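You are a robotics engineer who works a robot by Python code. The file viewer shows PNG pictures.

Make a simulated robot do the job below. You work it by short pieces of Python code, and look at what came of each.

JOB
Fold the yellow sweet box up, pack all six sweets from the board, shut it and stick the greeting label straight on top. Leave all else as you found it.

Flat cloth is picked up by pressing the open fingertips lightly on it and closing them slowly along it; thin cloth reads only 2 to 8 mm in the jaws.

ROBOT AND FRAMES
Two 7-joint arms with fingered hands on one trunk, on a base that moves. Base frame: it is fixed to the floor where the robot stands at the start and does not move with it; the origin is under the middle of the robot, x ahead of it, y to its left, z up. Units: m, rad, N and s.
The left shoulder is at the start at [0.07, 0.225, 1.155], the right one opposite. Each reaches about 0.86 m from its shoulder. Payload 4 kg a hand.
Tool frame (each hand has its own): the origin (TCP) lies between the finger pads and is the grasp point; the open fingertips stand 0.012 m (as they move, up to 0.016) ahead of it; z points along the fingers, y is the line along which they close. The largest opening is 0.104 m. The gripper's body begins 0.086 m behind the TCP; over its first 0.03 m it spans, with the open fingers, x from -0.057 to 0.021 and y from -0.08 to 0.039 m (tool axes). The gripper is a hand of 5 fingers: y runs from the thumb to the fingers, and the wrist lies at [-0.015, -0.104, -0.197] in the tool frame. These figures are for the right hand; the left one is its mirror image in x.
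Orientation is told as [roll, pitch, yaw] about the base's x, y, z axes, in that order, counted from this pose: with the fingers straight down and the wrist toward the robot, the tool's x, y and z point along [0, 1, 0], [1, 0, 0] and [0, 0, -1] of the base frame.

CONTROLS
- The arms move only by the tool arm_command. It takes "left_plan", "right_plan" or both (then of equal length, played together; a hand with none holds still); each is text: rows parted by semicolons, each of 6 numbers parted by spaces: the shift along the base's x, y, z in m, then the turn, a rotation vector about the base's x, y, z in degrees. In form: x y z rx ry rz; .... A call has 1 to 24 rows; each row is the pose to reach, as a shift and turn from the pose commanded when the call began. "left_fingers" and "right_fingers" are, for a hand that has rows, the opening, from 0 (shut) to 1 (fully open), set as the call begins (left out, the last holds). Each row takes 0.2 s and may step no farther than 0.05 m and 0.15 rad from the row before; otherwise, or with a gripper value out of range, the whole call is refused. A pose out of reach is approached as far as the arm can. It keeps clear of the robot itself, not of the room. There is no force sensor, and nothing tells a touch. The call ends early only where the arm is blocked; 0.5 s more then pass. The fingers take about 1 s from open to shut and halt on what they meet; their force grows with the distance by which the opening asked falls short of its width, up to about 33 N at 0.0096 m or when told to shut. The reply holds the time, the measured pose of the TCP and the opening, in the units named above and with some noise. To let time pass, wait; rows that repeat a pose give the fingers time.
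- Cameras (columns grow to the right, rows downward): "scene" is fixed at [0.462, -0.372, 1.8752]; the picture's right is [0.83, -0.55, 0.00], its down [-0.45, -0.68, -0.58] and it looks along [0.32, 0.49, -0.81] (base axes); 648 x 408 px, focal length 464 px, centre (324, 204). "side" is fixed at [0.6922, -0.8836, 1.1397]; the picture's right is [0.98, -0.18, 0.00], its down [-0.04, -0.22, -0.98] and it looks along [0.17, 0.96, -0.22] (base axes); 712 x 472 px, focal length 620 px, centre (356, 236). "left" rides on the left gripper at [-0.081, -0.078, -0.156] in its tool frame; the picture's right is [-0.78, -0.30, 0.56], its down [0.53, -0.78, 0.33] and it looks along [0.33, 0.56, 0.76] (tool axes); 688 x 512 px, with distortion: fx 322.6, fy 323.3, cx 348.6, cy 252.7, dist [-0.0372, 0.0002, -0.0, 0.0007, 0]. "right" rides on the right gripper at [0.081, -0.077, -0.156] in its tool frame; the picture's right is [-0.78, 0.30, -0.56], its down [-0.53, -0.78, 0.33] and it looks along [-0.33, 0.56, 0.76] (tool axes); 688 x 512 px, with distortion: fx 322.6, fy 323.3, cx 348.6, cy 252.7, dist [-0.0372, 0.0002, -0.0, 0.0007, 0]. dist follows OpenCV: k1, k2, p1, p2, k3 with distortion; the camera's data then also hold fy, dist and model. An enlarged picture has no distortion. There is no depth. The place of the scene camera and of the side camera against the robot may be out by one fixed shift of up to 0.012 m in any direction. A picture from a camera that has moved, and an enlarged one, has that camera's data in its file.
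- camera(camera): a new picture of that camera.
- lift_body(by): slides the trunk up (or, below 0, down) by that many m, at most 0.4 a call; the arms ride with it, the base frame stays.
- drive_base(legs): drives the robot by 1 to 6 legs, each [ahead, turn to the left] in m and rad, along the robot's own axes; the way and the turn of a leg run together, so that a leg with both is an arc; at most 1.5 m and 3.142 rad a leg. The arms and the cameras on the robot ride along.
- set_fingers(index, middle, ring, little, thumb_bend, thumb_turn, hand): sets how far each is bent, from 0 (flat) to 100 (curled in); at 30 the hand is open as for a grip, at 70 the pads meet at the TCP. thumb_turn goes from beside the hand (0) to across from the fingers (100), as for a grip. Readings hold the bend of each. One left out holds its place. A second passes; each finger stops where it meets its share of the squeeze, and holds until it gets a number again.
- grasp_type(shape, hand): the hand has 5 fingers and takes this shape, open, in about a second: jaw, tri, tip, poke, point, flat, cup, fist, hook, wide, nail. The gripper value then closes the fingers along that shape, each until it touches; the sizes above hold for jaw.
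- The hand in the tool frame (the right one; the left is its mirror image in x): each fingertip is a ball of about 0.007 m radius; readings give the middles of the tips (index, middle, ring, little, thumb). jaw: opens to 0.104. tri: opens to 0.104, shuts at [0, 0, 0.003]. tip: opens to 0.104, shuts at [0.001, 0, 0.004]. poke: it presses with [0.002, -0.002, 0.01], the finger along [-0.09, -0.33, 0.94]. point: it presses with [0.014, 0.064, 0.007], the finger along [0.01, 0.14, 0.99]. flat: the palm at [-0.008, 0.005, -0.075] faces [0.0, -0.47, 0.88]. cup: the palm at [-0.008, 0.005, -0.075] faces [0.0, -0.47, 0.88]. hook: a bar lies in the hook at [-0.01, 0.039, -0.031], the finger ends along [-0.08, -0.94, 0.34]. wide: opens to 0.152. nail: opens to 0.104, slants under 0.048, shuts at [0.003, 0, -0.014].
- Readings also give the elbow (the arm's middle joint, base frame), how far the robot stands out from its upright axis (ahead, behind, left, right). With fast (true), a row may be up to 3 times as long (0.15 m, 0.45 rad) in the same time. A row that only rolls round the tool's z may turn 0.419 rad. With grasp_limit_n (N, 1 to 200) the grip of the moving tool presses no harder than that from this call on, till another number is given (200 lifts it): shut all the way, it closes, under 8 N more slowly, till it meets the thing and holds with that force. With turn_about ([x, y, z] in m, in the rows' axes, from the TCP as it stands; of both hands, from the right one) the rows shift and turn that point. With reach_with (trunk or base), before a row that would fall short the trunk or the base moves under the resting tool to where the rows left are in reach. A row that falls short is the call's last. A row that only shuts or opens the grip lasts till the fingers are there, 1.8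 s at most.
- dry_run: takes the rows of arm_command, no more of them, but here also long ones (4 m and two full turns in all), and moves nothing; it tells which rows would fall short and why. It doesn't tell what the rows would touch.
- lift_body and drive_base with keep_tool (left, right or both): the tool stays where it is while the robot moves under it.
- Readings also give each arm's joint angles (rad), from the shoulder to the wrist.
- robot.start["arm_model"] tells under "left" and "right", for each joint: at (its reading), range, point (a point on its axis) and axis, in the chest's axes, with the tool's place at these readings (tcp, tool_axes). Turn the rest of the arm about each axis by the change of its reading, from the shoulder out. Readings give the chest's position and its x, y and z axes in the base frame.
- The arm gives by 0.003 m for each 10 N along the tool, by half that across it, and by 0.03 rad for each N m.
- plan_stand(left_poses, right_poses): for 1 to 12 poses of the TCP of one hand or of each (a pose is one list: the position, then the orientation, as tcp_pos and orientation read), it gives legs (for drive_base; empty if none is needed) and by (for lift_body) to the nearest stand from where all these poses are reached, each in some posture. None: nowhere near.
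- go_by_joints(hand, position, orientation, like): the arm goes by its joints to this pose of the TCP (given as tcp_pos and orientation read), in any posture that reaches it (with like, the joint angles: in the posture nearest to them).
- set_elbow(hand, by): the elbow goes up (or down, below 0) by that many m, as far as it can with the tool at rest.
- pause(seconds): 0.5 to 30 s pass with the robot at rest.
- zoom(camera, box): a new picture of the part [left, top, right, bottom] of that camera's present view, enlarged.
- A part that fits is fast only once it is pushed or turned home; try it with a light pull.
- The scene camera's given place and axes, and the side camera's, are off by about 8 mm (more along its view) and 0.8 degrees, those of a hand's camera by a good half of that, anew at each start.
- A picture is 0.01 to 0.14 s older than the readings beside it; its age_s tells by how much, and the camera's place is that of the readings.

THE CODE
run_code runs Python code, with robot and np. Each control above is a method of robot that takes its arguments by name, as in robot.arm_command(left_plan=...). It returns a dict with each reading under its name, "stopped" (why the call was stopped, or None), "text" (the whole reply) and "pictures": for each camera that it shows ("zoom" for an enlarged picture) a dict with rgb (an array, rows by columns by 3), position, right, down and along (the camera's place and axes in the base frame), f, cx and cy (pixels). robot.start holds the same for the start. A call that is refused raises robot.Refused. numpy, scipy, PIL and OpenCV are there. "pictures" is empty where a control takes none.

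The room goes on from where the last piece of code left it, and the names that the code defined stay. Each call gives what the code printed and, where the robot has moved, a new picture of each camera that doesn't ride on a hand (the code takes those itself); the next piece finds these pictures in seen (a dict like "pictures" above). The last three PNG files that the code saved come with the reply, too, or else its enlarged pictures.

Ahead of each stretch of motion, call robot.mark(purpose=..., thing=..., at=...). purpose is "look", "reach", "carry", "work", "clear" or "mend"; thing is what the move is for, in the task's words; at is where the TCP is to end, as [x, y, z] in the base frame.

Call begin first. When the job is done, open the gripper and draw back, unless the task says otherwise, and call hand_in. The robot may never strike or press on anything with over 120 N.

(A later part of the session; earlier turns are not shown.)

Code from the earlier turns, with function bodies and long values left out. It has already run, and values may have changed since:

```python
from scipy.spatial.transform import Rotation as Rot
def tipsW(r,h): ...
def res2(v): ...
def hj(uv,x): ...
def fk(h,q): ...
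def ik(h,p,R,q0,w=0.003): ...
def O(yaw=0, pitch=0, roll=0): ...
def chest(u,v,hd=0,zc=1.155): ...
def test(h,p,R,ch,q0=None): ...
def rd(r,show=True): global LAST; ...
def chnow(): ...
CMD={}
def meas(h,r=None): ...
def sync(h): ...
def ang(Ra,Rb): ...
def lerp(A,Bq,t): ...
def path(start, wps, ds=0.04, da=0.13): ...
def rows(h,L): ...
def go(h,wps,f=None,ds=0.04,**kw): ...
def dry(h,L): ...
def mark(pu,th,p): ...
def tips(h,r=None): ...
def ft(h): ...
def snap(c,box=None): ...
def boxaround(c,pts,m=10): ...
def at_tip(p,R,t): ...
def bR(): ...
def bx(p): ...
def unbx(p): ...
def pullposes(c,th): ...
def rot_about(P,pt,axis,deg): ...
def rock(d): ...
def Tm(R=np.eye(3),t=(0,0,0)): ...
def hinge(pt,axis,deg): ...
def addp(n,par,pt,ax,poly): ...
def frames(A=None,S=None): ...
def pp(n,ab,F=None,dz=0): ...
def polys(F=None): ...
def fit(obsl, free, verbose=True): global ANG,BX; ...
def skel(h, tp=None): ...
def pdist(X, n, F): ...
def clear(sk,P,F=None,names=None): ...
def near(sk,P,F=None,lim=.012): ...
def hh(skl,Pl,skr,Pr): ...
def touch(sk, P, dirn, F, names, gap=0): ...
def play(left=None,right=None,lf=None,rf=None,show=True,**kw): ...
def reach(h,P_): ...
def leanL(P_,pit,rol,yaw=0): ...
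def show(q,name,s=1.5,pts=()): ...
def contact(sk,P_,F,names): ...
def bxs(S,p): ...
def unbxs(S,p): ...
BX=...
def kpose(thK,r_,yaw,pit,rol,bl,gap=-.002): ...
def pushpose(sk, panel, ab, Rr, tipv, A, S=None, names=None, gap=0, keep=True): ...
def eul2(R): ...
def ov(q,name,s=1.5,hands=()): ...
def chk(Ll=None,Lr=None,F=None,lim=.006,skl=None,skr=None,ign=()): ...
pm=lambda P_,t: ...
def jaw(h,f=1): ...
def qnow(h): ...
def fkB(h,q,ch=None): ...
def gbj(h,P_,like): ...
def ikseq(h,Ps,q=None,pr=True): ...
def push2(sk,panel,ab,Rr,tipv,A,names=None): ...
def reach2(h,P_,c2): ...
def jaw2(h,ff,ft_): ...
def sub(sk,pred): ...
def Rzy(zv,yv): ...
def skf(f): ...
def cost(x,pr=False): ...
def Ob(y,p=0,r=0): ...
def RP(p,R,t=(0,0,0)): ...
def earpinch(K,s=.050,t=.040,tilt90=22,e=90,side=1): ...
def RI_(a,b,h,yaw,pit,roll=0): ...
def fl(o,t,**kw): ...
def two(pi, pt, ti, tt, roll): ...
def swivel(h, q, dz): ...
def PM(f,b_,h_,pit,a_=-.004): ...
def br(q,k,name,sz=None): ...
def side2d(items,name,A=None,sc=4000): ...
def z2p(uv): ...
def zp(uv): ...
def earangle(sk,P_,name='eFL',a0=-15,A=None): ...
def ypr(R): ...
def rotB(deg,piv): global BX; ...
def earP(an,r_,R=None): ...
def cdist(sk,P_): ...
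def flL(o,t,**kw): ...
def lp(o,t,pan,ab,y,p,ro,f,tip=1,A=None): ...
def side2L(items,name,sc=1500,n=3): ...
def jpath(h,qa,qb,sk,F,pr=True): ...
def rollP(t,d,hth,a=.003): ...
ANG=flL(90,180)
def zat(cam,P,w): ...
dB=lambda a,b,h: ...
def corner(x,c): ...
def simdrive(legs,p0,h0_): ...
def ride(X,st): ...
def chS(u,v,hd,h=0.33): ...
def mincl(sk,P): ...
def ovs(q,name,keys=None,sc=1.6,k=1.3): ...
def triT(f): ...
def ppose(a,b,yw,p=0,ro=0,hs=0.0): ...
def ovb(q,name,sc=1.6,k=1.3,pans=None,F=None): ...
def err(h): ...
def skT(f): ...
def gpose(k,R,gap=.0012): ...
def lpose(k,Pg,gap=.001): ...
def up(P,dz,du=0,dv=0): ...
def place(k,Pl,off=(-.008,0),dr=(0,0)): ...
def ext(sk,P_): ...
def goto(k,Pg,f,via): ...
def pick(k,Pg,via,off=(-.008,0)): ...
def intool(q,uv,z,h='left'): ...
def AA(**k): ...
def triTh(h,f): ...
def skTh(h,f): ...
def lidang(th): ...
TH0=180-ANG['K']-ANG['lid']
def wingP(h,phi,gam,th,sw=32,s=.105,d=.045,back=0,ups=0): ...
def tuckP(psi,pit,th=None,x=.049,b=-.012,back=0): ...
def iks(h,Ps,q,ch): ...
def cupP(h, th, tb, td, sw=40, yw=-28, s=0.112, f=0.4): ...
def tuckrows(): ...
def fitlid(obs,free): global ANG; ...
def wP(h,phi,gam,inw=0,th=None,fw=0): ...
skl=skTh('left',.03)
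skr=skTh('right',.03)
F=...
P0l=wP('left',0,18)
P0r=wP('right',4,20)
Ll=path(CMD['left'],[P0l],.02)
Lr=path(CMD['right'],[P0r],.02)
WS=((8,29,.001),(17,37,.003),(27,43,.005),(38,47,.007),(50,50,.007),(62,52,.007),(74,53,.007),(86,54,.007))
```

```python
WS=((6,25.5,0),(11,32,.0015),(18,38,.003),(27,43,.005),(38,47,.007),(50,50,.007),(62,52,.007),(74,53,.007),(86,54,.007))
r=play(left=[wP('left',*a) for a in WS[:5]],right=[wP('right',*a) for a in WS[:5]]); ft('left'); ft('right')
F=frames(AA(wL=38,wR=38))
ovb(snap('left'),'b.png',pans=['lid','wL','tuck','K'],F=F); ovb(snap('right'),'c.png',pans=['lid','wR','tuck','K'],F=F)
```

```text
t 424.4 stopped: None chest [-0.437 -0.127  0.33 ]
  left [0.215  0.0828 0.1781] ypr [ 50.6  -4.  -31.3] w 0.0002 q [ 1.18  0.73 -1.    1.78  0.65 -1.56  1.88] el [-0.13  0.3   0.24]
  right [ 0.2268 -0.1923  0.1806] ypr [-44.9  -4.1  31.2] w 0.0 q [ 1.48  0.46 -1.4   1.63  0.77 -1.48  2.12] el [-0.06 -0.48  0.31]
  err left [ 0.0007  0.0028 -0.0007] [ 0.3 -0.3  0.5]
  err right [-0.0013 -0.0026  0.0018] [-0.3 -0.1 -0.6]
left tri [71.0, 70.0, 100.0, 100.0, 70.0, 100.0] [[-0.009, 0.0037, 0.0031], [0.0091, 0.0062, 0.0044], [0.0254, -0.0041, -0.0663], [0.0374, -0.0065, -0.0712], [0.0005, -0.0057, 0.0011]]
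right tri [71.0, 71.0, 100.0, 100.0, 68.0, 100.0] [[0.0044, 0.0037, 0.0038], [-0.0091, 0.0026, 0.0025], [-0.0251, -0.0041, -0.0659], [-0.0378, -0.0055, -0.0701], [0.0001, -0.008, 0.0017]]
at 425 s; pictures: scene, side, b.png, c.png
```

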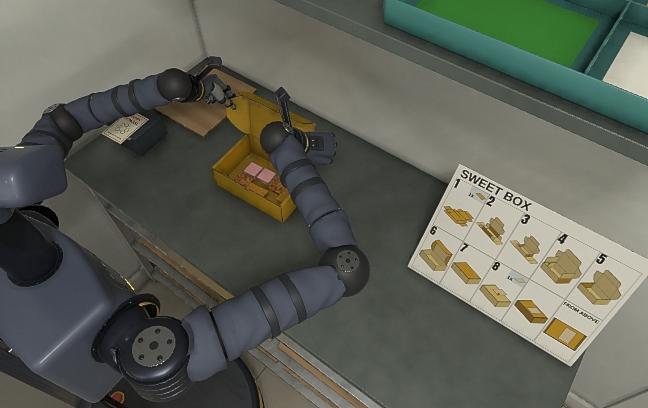

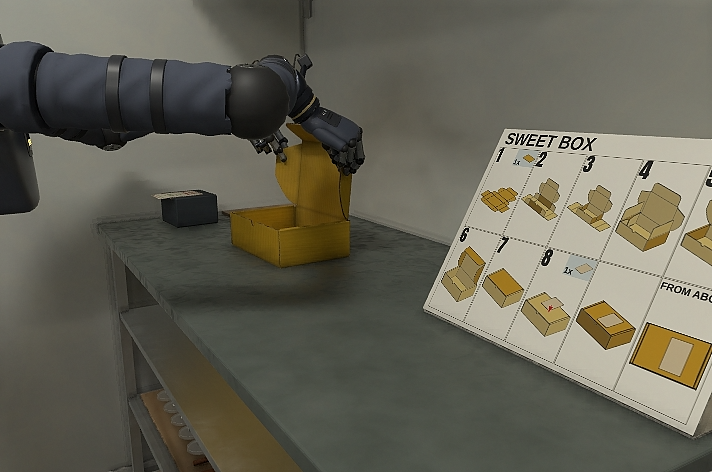

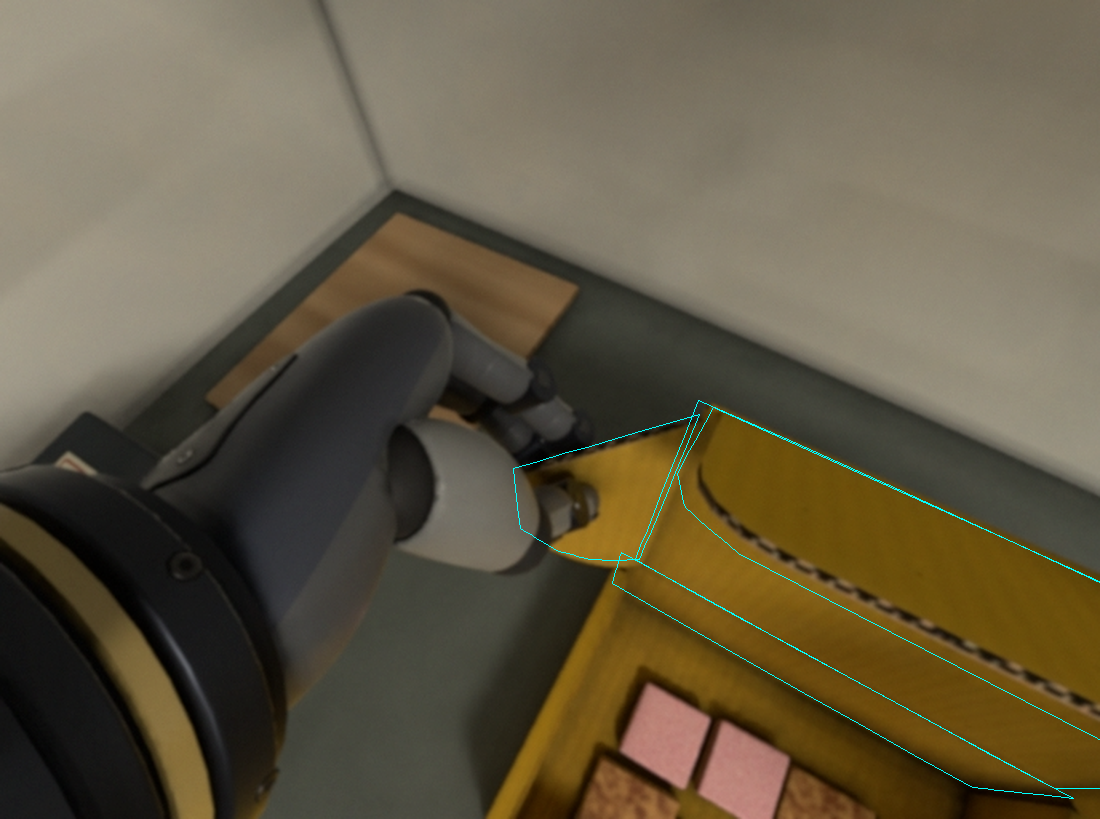

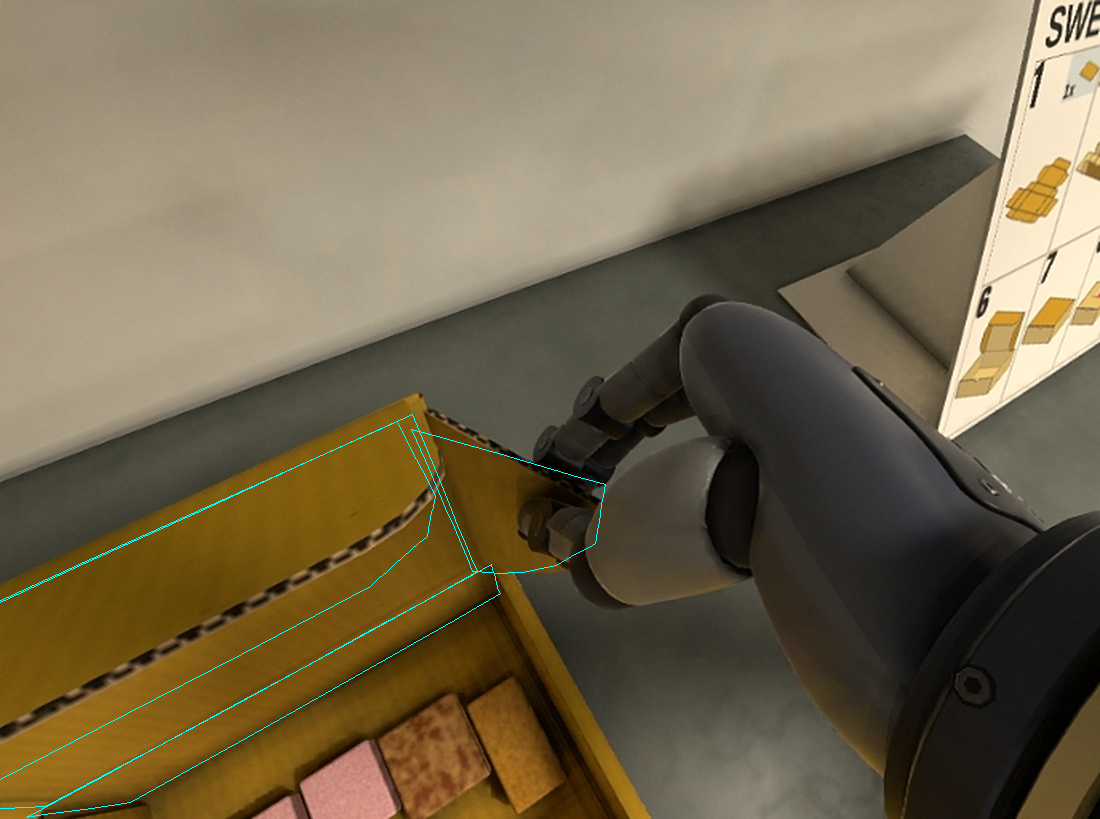

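```python
WS2=((50,51,.006),(62,54,.006),(74,56,.006),(86,57,.006))
print(hh(skl,wP('left',*WS2[-1]),skr,wP('right',*WS2[-1])))
r=play(left=[wP('left',*a) for a in WS2],right=[wP('right',*a) for a in WS2],grasp_limit_n=16); ft('left'); ft('right')
F=frames(AA(wL=86,wR=86))
ovb(snap('left'),'b.png',pans=['lid','wL','tuck','K'],F=F); ovb(snap('right'),'c.png',pans=['lid','wR','tuck','K'],F=F)
ovb(snap('side',[225,100,385,275]),'a.png',sc=1.4,pans=['F','K','lid','wL','wR','tuck'],F=F)
```

```text
(0.048, 'cam', 'cam')
t 425.9 stopped: None chest [-0.437 -0.128  0.33 ]
  left [0.1998 0.0547 0.1805] ypr [ 61.7  -2.8 -30.9] w 0.0002 q [ 1.21  0.6  -1.04  1.81  0.54 -1.81  2.1 ] el [-0.1   0.27  0.24]
  right [ 0.2084 -0.1662  0.1817] ypr [-55.8  -2.9  30.4] w 0.0002 q [ 1.49  0.32 -1.41  1.61  0.72 -1.71  2.33] el [-0.05 -0.44  0.31]
  err left [ 0.0008  0.0063 -0.0002] [ 0.5 -0.6  1.6]
  err right [-0.0012 -0.0064  0.001 ] [-0.6 -0.1 -1.6]
left tri [66.0, 71.0, 100.0, 100.0, 71.0, 99.0] [[-0.0089, 0.0102, 0.0052], [0.0097, 0.0026, 0.0032], [0.0254, -0.0041, -0.0663], [0.0374, -0.0065, -0.0712], [-0.0052, -0.0059, 0.0033]]
right tri [68.0, 71.0, 100.0, 100.0, 67.0, 100.0] [[0.0088, 0.0067, 0.0035], [-0.0085, 0.0014, 0.0028], [-0.0251, -0.0041, -0.0659], [-0.0378, -0.0055, -0.0701], [0.0022, -0.0095, 0.002]]
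at 426 s; pictures: scene, side, b.png, c.png, a.png
```

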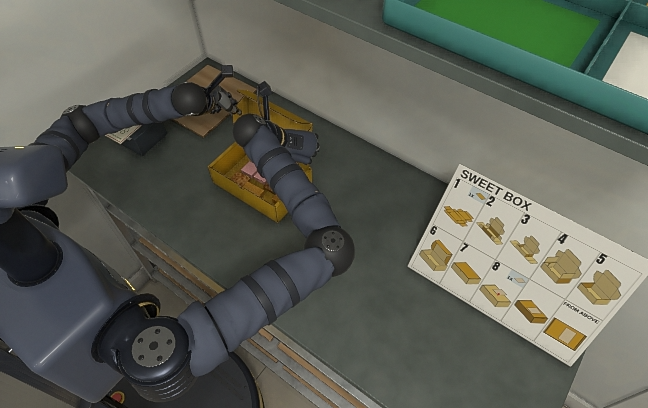

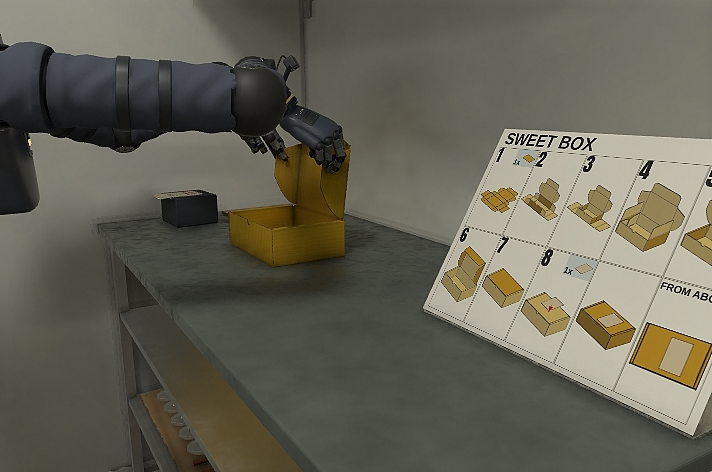

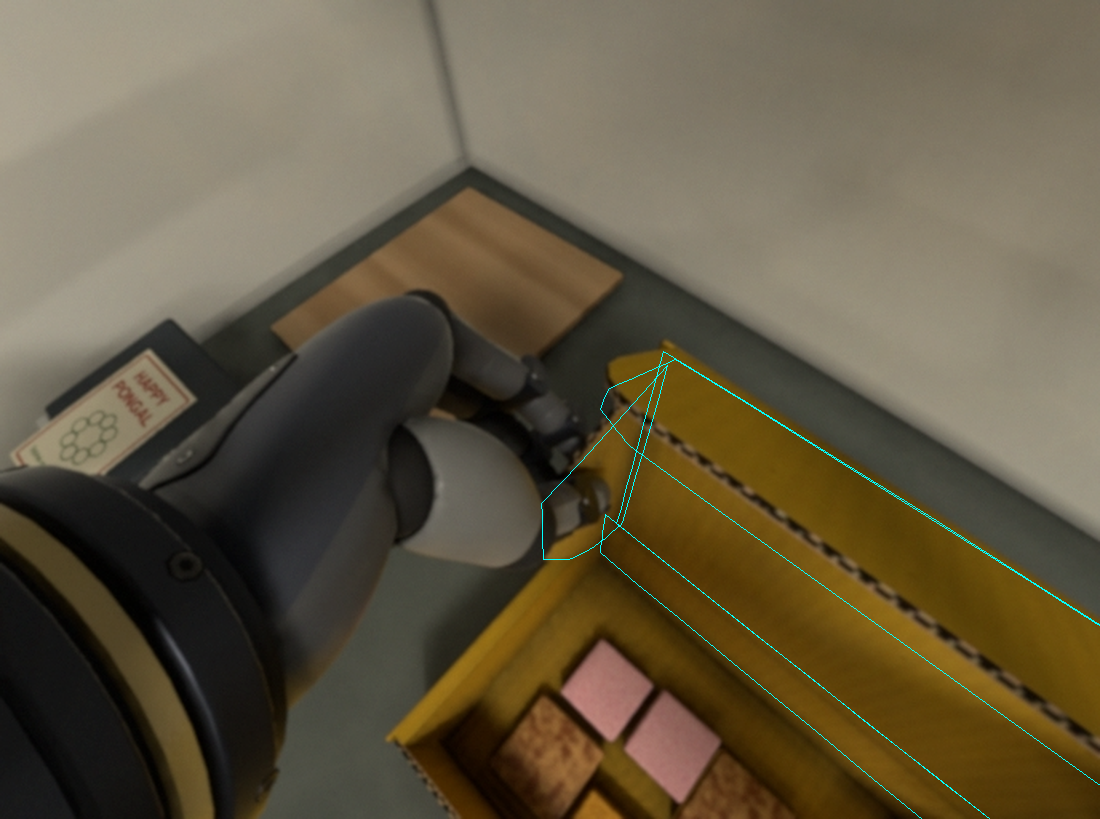

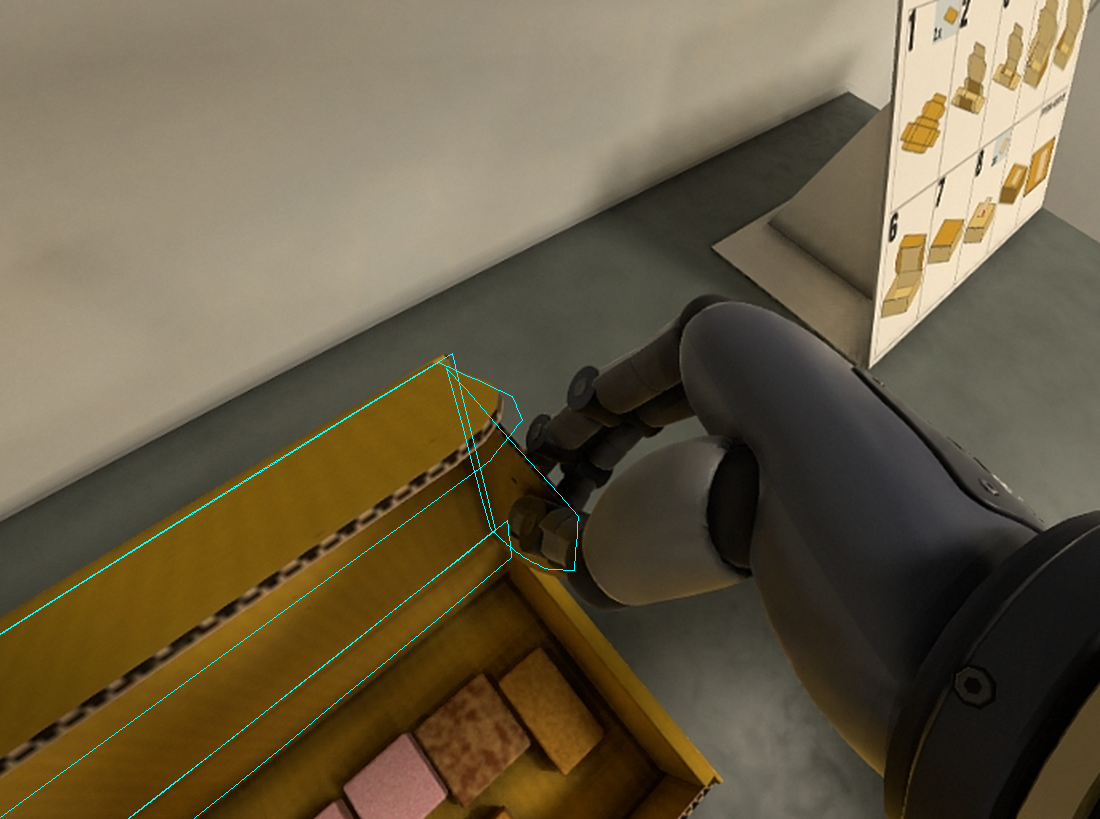

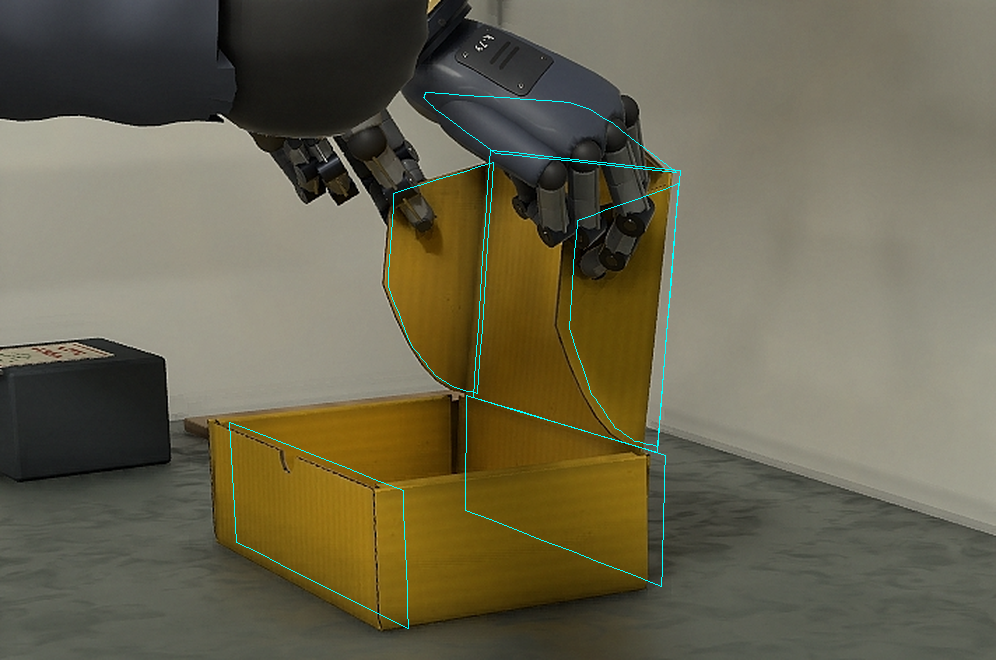

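```python
ql=snap('left'); qr=snap('right'); qs=snap('side',[225,100,385,275])
ANG['wL']=80;ANG['wR']=88;ANG['tuck']=53
fit([(qs,1.4,'F',(-.147,-.1155),(373,488),-.003),(qs,1.4,'F',(-.076,-.1155),(381,629),-.003),(qs,1.4,'F',(-.147,.1155),(219,420),-.003),(ql,1.6,'F',(-.147,.1155),(396,742),-.0015),(qr,1.6,'F',(-.147,-.1155),(714,786),-.0015),
     (ql,1.6,'lid',(.296,.107),(666,342),-.003),(qr,1.6,'lid',(.296,-.107),(445,355),-.003),(qs,1.4,'wR',(.212,-.168),(556,326),-.0015),(qs,1.4,'wL',(.212,.168),(383,283),-.0015),(ql,1.6,'tuck',(.361,.084),(640,415),-.0015),(qr,1.6,'tuck',(.361,-.084),(470,450),-.0015)],['u','v','th','lid','wL','wR','tuck'])
print(BX, 180-87-ANG['lid'])
ovb(qs,'a.png',sc=1.4,pans=['F','K','lid','wL','wR','tuck'])
```

```text
{'u': np.float64(152.4), 'v': np.float64(-54.3), 'th': np.float64(1.5), 'lid': np.float64(-5.4), 'wL': np.float64(85.1), 'wR': np.float64(87.0), 'tuck': np.float64(58.1)} res mm [2.2 0.8 1.7 1.7 1.3 0.7 1.2 0.9 0.4 1.  0.5]
{'c': array([ 0.1524, -0.0543,  0.    ]), 'th': np.float64(1.53821683381621), 'tilt': 0} 98.44399886314785
at 426 s; pictures: a.png
```

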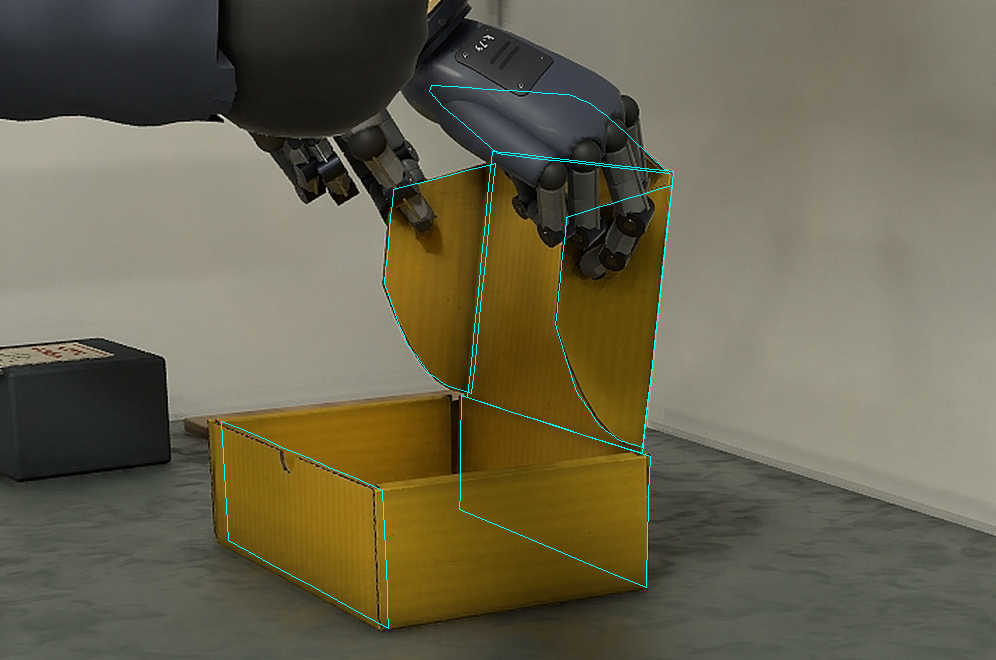

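```python
fit([(qs,1.4,'F',(-.147,-.1155),(373,488),-.003),(qs,1.4,'F',(-.076,-.1155),(381,629),-.003),(qs,1.4,'F',(-.147,.1155),(219,420),-.003),(ql,1.6,'F',(-.147,.1155),(396,742),-.0015),(qr,1.6,'F',(-.147,-.1155),(714,786),-.0015),
     (qs,1.4,'K',(.147,.1155),(461,394)),(ql,1.6,'lid',(.296,.107),(666,342),-.003),(qr,1.6,'lid',(.296,-.107),(445,355),-.003),(qs,1.4,'wR',(.212,-.168),(556,326),-.0015),(qs,1.4,'wL',(.212,.168),(383,283),-.0015),(ql,1.6,'tuck',(.361,.084),(640,415),-.0015),(qr,1.6,'tuck',(.361,-.084),(470,450),-.0015)],['u','v','th','K','lid','wL','wR','tuck'])
print(BX, 180-ANG['K']-ANG['lid'])
br(zat('side',bx((.075,.11,.05)),45),1.6,'a.png'); br(zat('side',bx((.075,-.115,.045)),70),1.6,'b.png'); br(zat('scene',bx((-.075,.11,.05)),60),1.5,'c.png')
```

```text
{'u': np.float64(152.3), 'v': np.float64(-54.3), 'th': np.float64(1.6), 'K': np.float64(86.6), 'lid': np.float64(-4.9), 'wL': np.float64(84.4), 'wR': np.float64(87.5), 'tuck': np.float64(58.0)} res mm [2.2 0.8 1.8 1.7 1.3 0.9 0.7 1.1 0.8 0.3 1.  0.4]
{'c': array([ 0.1523, -0.0543,  0.    ]), 'th': np.float64(1.5554079515035637), 'tilt': 0} 98.27759984415104
at 426 s; pictures: a.png, b.png, c.png
```

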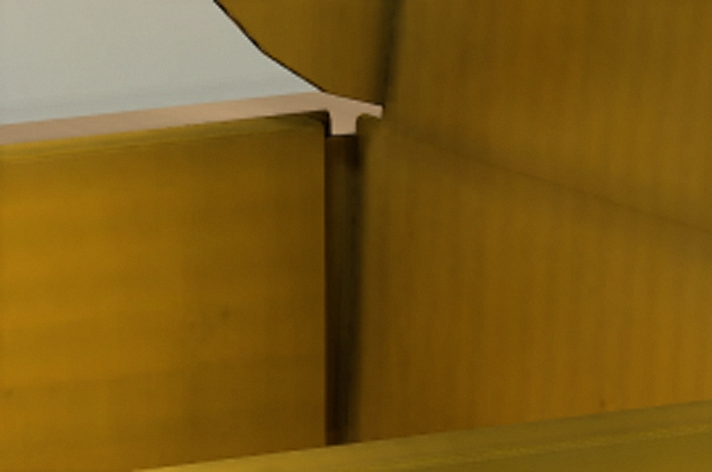

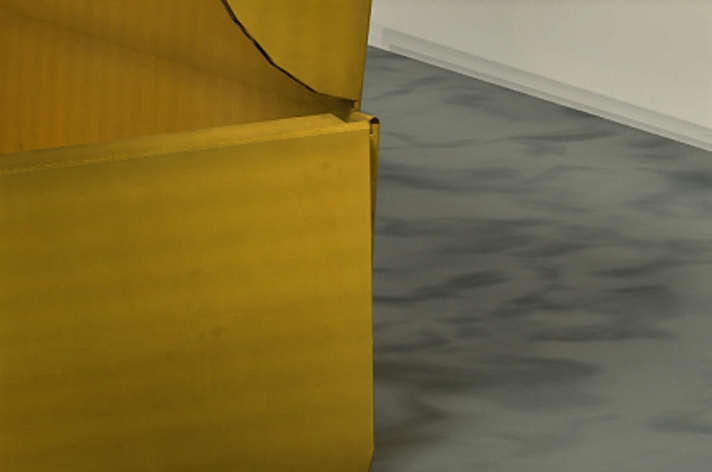

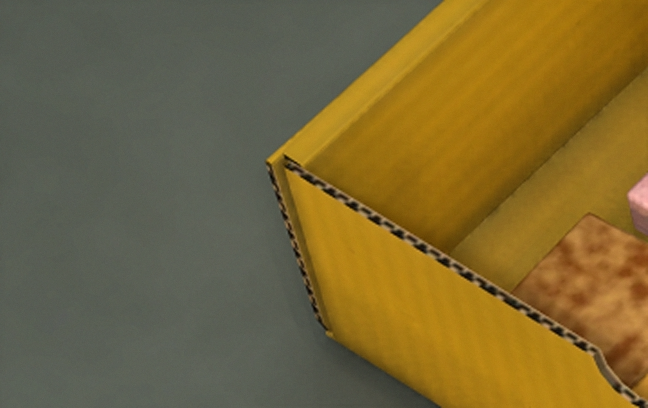

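```python
ANG['K']=87.; ANG['lid']=lidang(97); ANG['tuck']=56; TH0=97
def cupP(h,th,tb,td=None,sw=28,yw=-28,s=.106,f=.46,lag=0,back=0,prs=0):
    sg=1 if h=='left' else -1
    F=frames(AA(lid=lidang(th))); nn=F['lid'][:3,2]
    R=Rot.from_rotvec(bR()@np.array([0,-1,0])*np.radians(90-th-lag)).as_matrix()@Ob(sg*yw,0,-sg*sw)
    T=triTh(h,f)
    if td is None: td=-.0085+prs-(R@(T[0]-T[4]))@nn
    p=pp('lid',(.147+s,sg*(.106+tb)),F,td-.0015)
    cupP.td=td
    return p-R@(T[4]+[0,0,back]),R
def both(fn): return fn('left'),fn('right')
def rel(h):
    L=[wingP(h,ph,g,TH0,sw=36,s=.104,d=.044,back=bk) for ph,g,bk in ((80,54,.002),(68,50,.008),(56,45,.022),(47,38,.04),(42,31,.055))]
    return L+path(L[-1],[cupP(h,TH0,.052,.012,back=.05)],.04,.135)
Ll,Lr=both(rel); print(len(Ll),len(Lr))
skl=skTh('left',.46); skr=skTh('right',.46)
for i,(a,b) in enumerate(zip(Ll,Lr)):
    ph=max(38,(72,55,42,38)[min(i,3)]); F=frames(AA(wL=ph,wR=ph)); print(i,near(skl,a,F,.012),hh(skl,a,skr,b)[0])
ikseq('left',Ll[4::4]+[Ll[-1]]); ikseq('right',Lr[4::4]+[Lr[-1]]); dry('left',Ll); dry('right',Lr)
print([np.degrees(ang(CMD[h][1],L_[0][1])).round(1) for h,L_ in (('left',Ll),('right',Lr))])
```

```text
13 13
0 {} 0.078
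1 {} 0.111
2 {'wL': (0.0111, 'mid3')} 0.153
3 {} 0.203
4 {} 0.248
5 {} 0.263
6 {} 0.278
7 {} 0.294
8 {} 0.301
9 {} 0.292
10 {} 0.284
11 {} 0.276
12 {} 0.269
   [ 1.17  0.87 -0.81  1.75  0.96 -1.42  1.46] 0.0001 [-0.16  0.34  0.26] 0.44
   [ 1.21  0.72 -0.72  1.32  1.29 -1.34  0.65] 0.0001 [-0.12  0.31  0.25] 0.531
   [ 1.54  0.35 -0.68  0.33  1.41 -1.54 -0.32] 0.0007 [-0.05  0.2   0.34] 0.639
   [ 1.55  0.34 -0.68  0.29  1.4  -1.54 -0.34] 0.0 [-0.05  0.2   0.34] 0.639
   [ 1.49  0.64 -1.26  1.71  0.96 -1.35  1.79] 0.0001 [-0.09 -0.53  0.31] 0.451
   [ 1.42  0.56 -1.12  1.33  1.32 -1.16  0.92] 0.0001 [-0.08 -0.51  0.3 ] 0.529
   [ 1.54  0.18 -0.93  0.44  1.59 -1.39 -0.11] 0.0005 [-0.04 -0.4   0.33] 0.634
   [ 1.54  0.18 -0.93  0.42  1.59 -1.39 -0.12] 0.0 [-0.04 -0.39  0.33] 0.634
dry left 13 every row is in reach
dry right 13 every row is in reach
[np.float64(4.4), np.float64(1.7)]
at 426 s; pictures: scene, side
```

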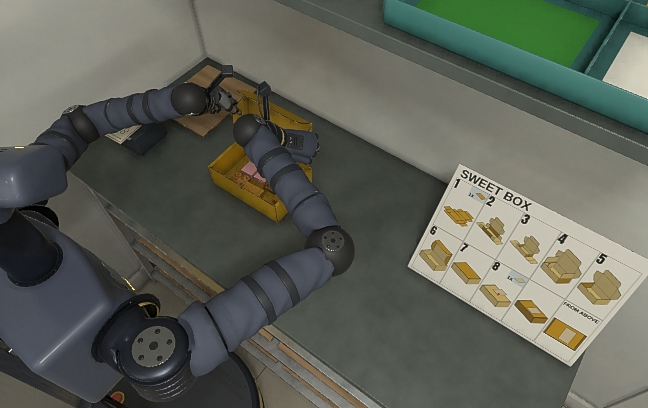

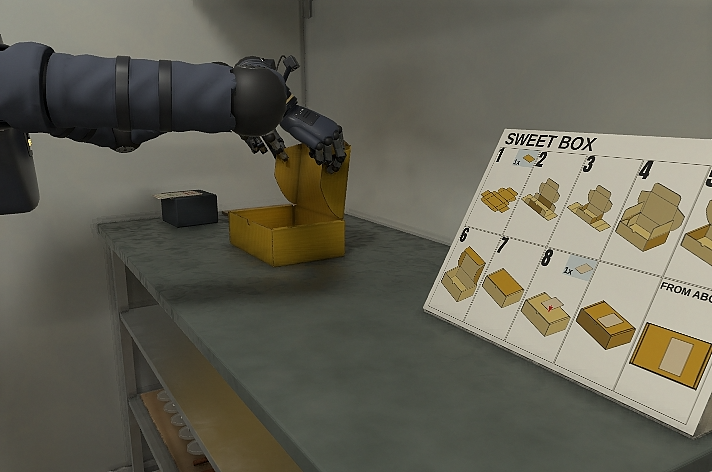

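```python
def rel(h):
    L=[wingP(h,ph,g,TH0,sw=36,s=.104,d=.044,back=bk) for ph,g,bk in ((80,54,.002),(68,50,.008),(56,45,.022),(47,38,.04),(42,31,.055))]
    return L+path(L[-1],[cupP(h,TH0,.052,.012,back=.045,lag=-13,s=.108)],.04,.14)
Ll,Lr=both(rel); print(len(Ll),len(Lr))
for i,(a,b) in enumerate(zip(Ll,Lr)):
    ph=max(38,(72,55,42,38)[min(i,3)]); F=frames(AA(wL=ph,wR=ph)); print(i,near(skl,a,F,.012),end=' ')
CS=[(TH0,.052,.012,-13),(TH0,.034,.032,-13),(TH0,.003,None,-13),(80,.003,None,-12),(65,.003,None,-6),(50,.005,None,5),(35,.01,None,18)]
for h,L_ in (('left',Ll),('right',Lr)):
    print(); ikseq(h,L_[4::4]+[L_[-1]]+[cupP(h,a[0],a[1],a[2],lag=a[3],s=.108) for a in CS])
for a,ph in zip(CS,(38,55,94,94,94,92,89)):
    P_=cupP('left',a[0],a[1],a[2],lag=a[3],s=.108); print(a,round(cupP.td,3),near(skl,P_,frames(AA(wL=ph,wR=ph,lid=lidang(a[0]))),.015))
```

```text
13 13
0 {} 1 {} 2 {'wL': (0.0111, 'mid3')} 3 {} 4 {} 5 {} 6 {} 7 {} 8 {} 9 {} 10 {} 11 {} 12 {} 
   [ 1.17  0.87 -0.81  1.75  0.96 -1.42  1.46] 0.0001 [-0.16  0.34  0.26] 0.44
   [ 1.17  0.79 -0.73  1.45  1.25 -1.24  0.69] 0.0001 [-0.14  0.32  0.25] 0.505
   [ 1.31  0.57 -0.67  0.92  1.48 -1.38 -0.16] 0.0001 [-0.09  0.27  0.27] 0.591
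   [ 1.31  0.57 -0.67  0.92  1.48 -1.38 -0.16] 0.0 [-0.09  0.26  0.27] 0.591
   [ 1.21  0.57 -0.67  1.01  1.47 -1.31 -0.13] 0.0 [-0.1   0.27  0.24] 0.579
   [ 1.16  0.61 -0.67  1.17  1.46 -1.3  -0.02] 0.0 [-0.11  0.28  0.23] 0.556
   [ 1.15  0.59 -0.69  1.25  1.42 -1.27  0.07] 0.0 [-0.11  0.27  0.23] 0.542
   [ 0.92  0.74 -0.61  1.64  1.31 -1.03  0.1 ] 0.0 [-0.16  0.31  0.19] 0.466
   [ 0.74  0.83 -0.56  1.84  1.22 -0.85  0.1 ] 0.0 [-0.2   0.33  0.17] 0.421
   [ 0.6   0.88 -0.53  1.93  1.16 -0.73  0.09] 0.0 [-0.23  0.35  0.16] 0.399
   [ 0.5   0.91 -0.53  1.95  1.13 -0.62  0.05] 0.0 [-0.25  0.35  0.15] 0.393

   [ 1.49  0.64 -1.26  1.71  0.96 -1.35  1.79] 0.0001 [-0.09 -0.53  0.31] 0.451
   [ 1.43  0.62 -1.18  1.46  1.24 -1.07  1.  ] 0.0001 [-0.09 -0.53  0.3 ] 0.504
   [ 1.42  0.41 -0.99  0.97  1.58 -1.17  0.04] 0.0001 [-0.06 -0.47  0.29] 0.586
   [ 1.42  0.41 -0.99  0.97  1.58 -1.17  0.04] 0.0 [-0.06 -0.47  0.29] 0.586
   [ 1.34  0.41 -1.01  1.03  1.54 -1.1   0.07] 0.0 [-0.06 -0.47  0.27] 0.577
   [ 1.33  0.44 -1.03  1.16  1.5  -1.08  0.18] 0.0 [-0.07 -0.48  0.27] 0.557
   [ 1.33  0.41 -1.06  1.21  1.46 -1.06  0.27] 0.0 [-0.06 -0.47  0.27] 0.55
   [ 1.19  0.57 -1.04  1.61  1.16 -0.87  0.43] 0.0001 [-0.1  -0.51  0.23] 0.473
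   [ 1.05  0.64 -1.01  1.81  0.91 -0.77  0.52] 0.0 [-0.12 -0.54  0.2 ] 0.428
   [ 0.93  0.68 -0.99  1.9   0.75 -0.71  0.57] 0.0 [-0.14 -0.55  0.18] 0.405
   [ 0.84  0.7  -0.98  1.93  0.65 -0.65  0.58] 0.0 [-0.16 -0.55  0.16] 0.397
(97, 0.052, 0.012, -13) 0.012 {'wL': (0.0133, 'th2')}
(97, 0.034, 0.032, -13) 0.032 {'lid': (0.0094, 'idx3'), 'wL': (0.0002, 'th2')}
(97, 0.003, None, -13) 0.041 {'lid': (0.0, 'idx3'), 'tuck': (0.0061, 'idx2'), 'wL': (-0.0034, 'th2')}
(80, 0.003, None, -12) 0.042 {'lid': (0.0, 'idx3'), 'tuck': (0.0065, 'idx2'), 'wL': (-0.0034, 'th2')}
(65, 0.003, None, -6) 0.043 {'lid': (0.0, 'idx3'), 'tuck': (0.0103, 'idx2'), 'wL': (-0.0033, 'th2')}
(50, 0.005, None, 5) 0.044 {'lid': (0.0, 'idx3'), 'tuck': (0.0129, 'th1'), 'wL': (-0.0028, 'th2')}
(35, 0.01, None, 18) 0.042 {'lid': (0.0, 'idx3'), 'wL': (-0.0, 'th2')}
at 426 s; pictures: none, as the robot has not moved
```

```python
mark('clear','both wings of the lid',Lr[4][0])
r=play(left=Ll[:4],right=Lr[:4],lf=.46,rf=.46,grasp_limit_n=30,show=False); print(play.ok)
mark('reach','corners of the lid',Lr[-1][0])
r=play(left=Ll[4:],right=Lr[4:]); ft('left'); ft('right')
F=frames(AA(wL=38,wR=38))
ql=snap('left'); qr=snap('right'); qs=snap('side',[225,100,385,275])
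ovb(ql,'b.png',pans=['lid','wL','tuck','K'],F=F); ovb(qr,'c.png',pans=['lid','wR','tuck','K'],F=F)
ovb(qs,'a.png',sc=1.4,pans=['F','K','lid','wL','wR','tuck'],F=F)
```

```text
True
t 430.7 stopped: None chest [-0.437 -0.127  0.328]
  left [0.2607 0.1105 0.2227] ypr [-26.4   5.4 -25.4] w 0.0482 q [ 1.34  0.61 -0.79  0.94  1.58 -1.33 -0.15] el [-0.09  0.28  0.28]
  right [ 0.2703 -0.2129  0.2257] ypr [29.5  5.2 25.1] w 0.0476 q [ 1.47  0.44 -1.12  0.98  1.68 -1.12  0.05] el [-0.06 -0.48  0.31]
  err left [-0.0024 -0.0011 -0.0016] [-0.2  0.   0.1]
  err right [-0.0016  0.001   0.0014] [-0.1  0.  -0.2]
left tri [52.0, 51.0, 95.0, 96.0, 52.0, 100.0] [[-0.0082, 0.0306, 0.0043], [0.009, 0.0316, 0.0036], [0.0249, -0.0072, -0.056], [0.0359, -0.0078, -0.062], [0.0003, -0.0322, 0.0026]]
right tri [52.0, 51.0, 95.0, 96.0, 50.0, 100.0] [[0.0098, 0.0304, 0.0038], [-0.008, 0.0312, 0.0042], [-0.0251, -0.0069, -0.0554], [-0.0362, -0.0086, -0.0627], [-0.0004, -0.0321, 0.0031]]
at 431 s; pictures: scene, side, b.png, c.png, a.png
```

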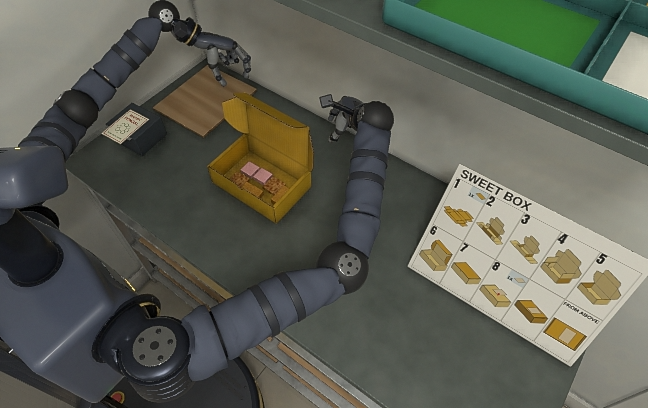

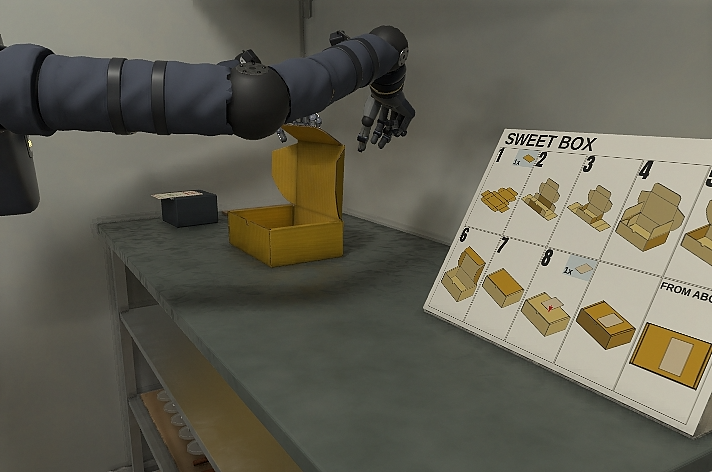

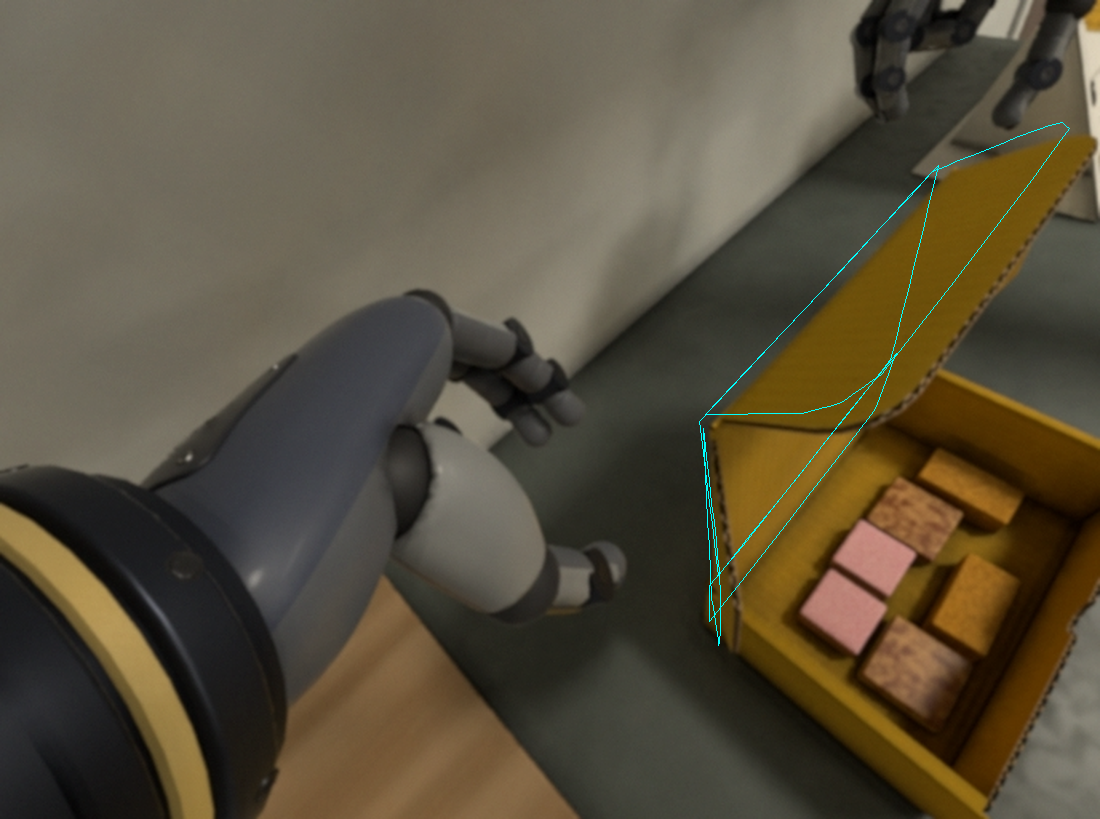

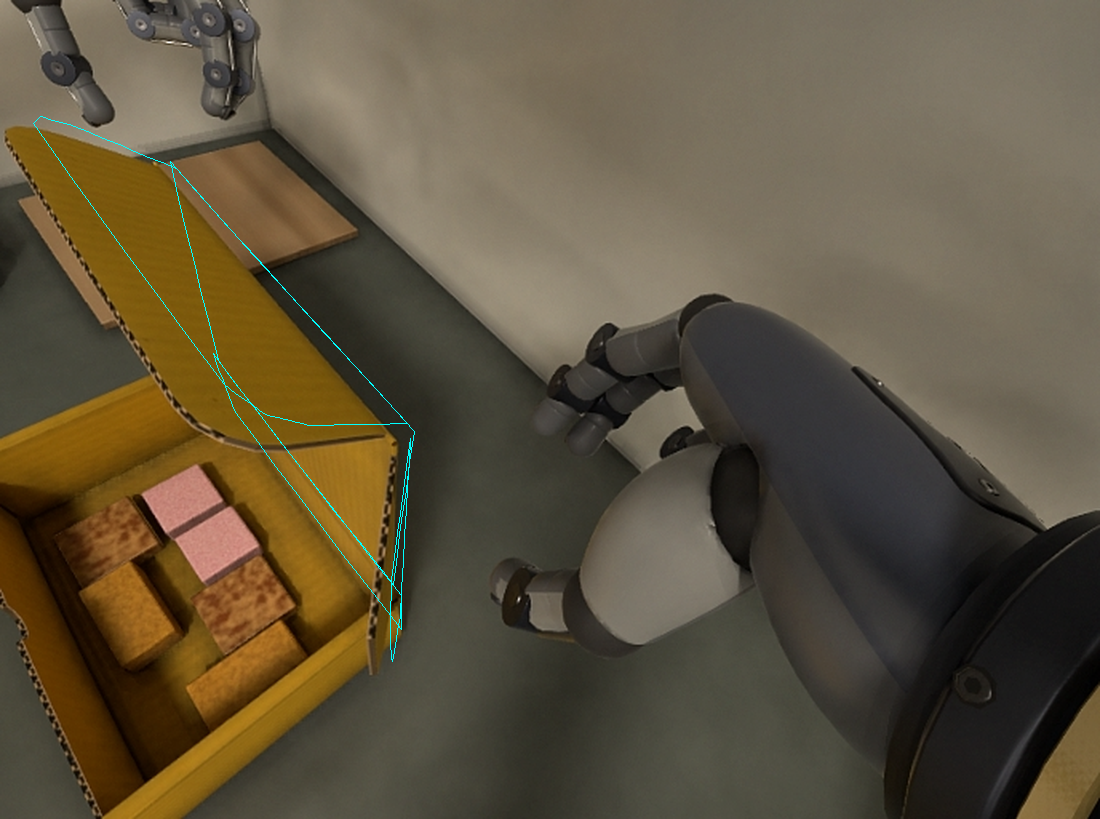

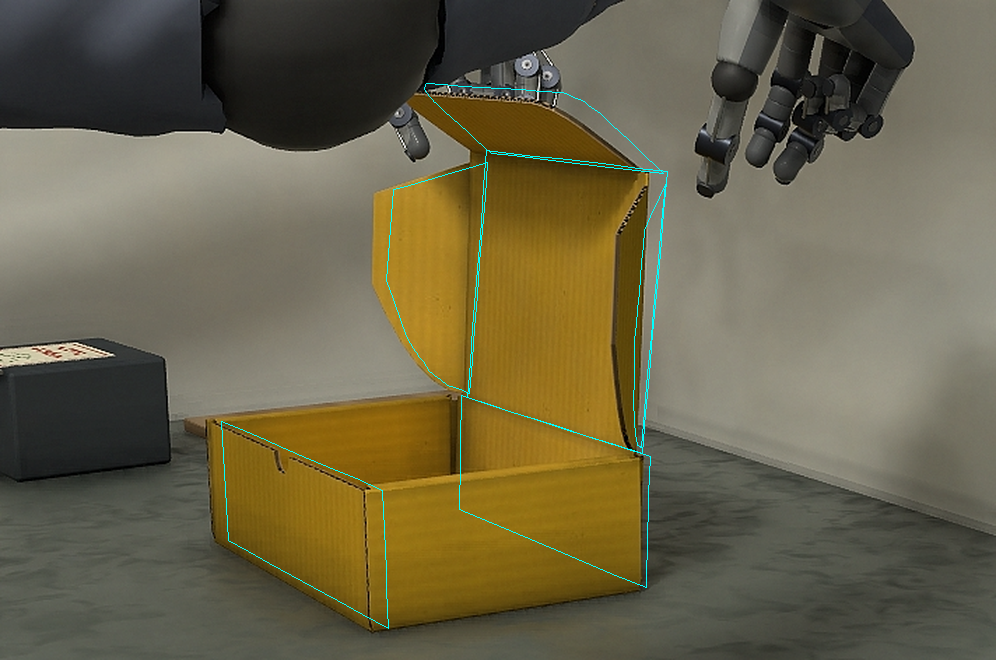

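```python
ANG['wL']=45;ANG['wR']=45
fit([(qs,1.4,'F',(-.147,-.1155),(366,490),-.003),(qs,1.4,'F',(-.076,-.1155),(372,630),-.003),(qs,1.4,'F',(-.147,.1155),(214,421),-.003),
     (ql,1.6,'lid',(.296,.107),(712,420),-.003),(ql,1.6,'lid',(.296,-.107),(942,180),-.003),(qr,1.6,'lid',(.296,-.107),(393,438),-.003),(qr,1.6,'lid',(.296,.107),(156,161),-.003),
     (qs,1.4,'wR',(.212,-.168),(613,346),-.0015),(qs,1.4,'wR',(.267,-.168),(618,236),-.0015),(qs,1.4,'wL',(.212,.168),(372,284),-.0015),(qs,1.4,'wL',(.267,.168),(375,193),-.0015),
     (ql,1.6,'wL',(.267,.168),(737,609),-.0015),(qr,1.6,'wR',(.267,-.168),(371,641),-.0015),(qs,1.4,'tuck',(.361,-.084),(533,101),-.0015),(qr,1.6,'tuck',(.361,.084),(8,143),-.0015)],['u','v','th','lid','wL','wR','tuck'])
TH0=180-ANG['K']-ANG['lid']; print(BX,TH0)
ovb(qr,'c.png',pans=['lid','wR','tuck','K','F','iR','iL']); ovb(ql,'b.png',pans=['lid','wL','tuck','K','F','iR','iL'])
```

```text
{'u': np.float64(149.5), 'v': np.float64(-51.5), 'th': np.float64(0.9), 'lid': np.float64(-1.8), 'wL': np.float64(45.7), 'wR': np.float64(41.4), 'tuck': np.float64(62.1)} res mm [0.1 0.9 1.3 4.5 9.6 1.3 2.5 2.3 2.6 1.8 2.  2.5 4.4 2.2 3. ]
{'c': array([ 0.1495, -0.0515,  0.    ]), 'th': np.float64(0.8614494039196471), 'tilt': 0} 94.78479628510294
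at 431 s; pictures: c.png, b.png
```

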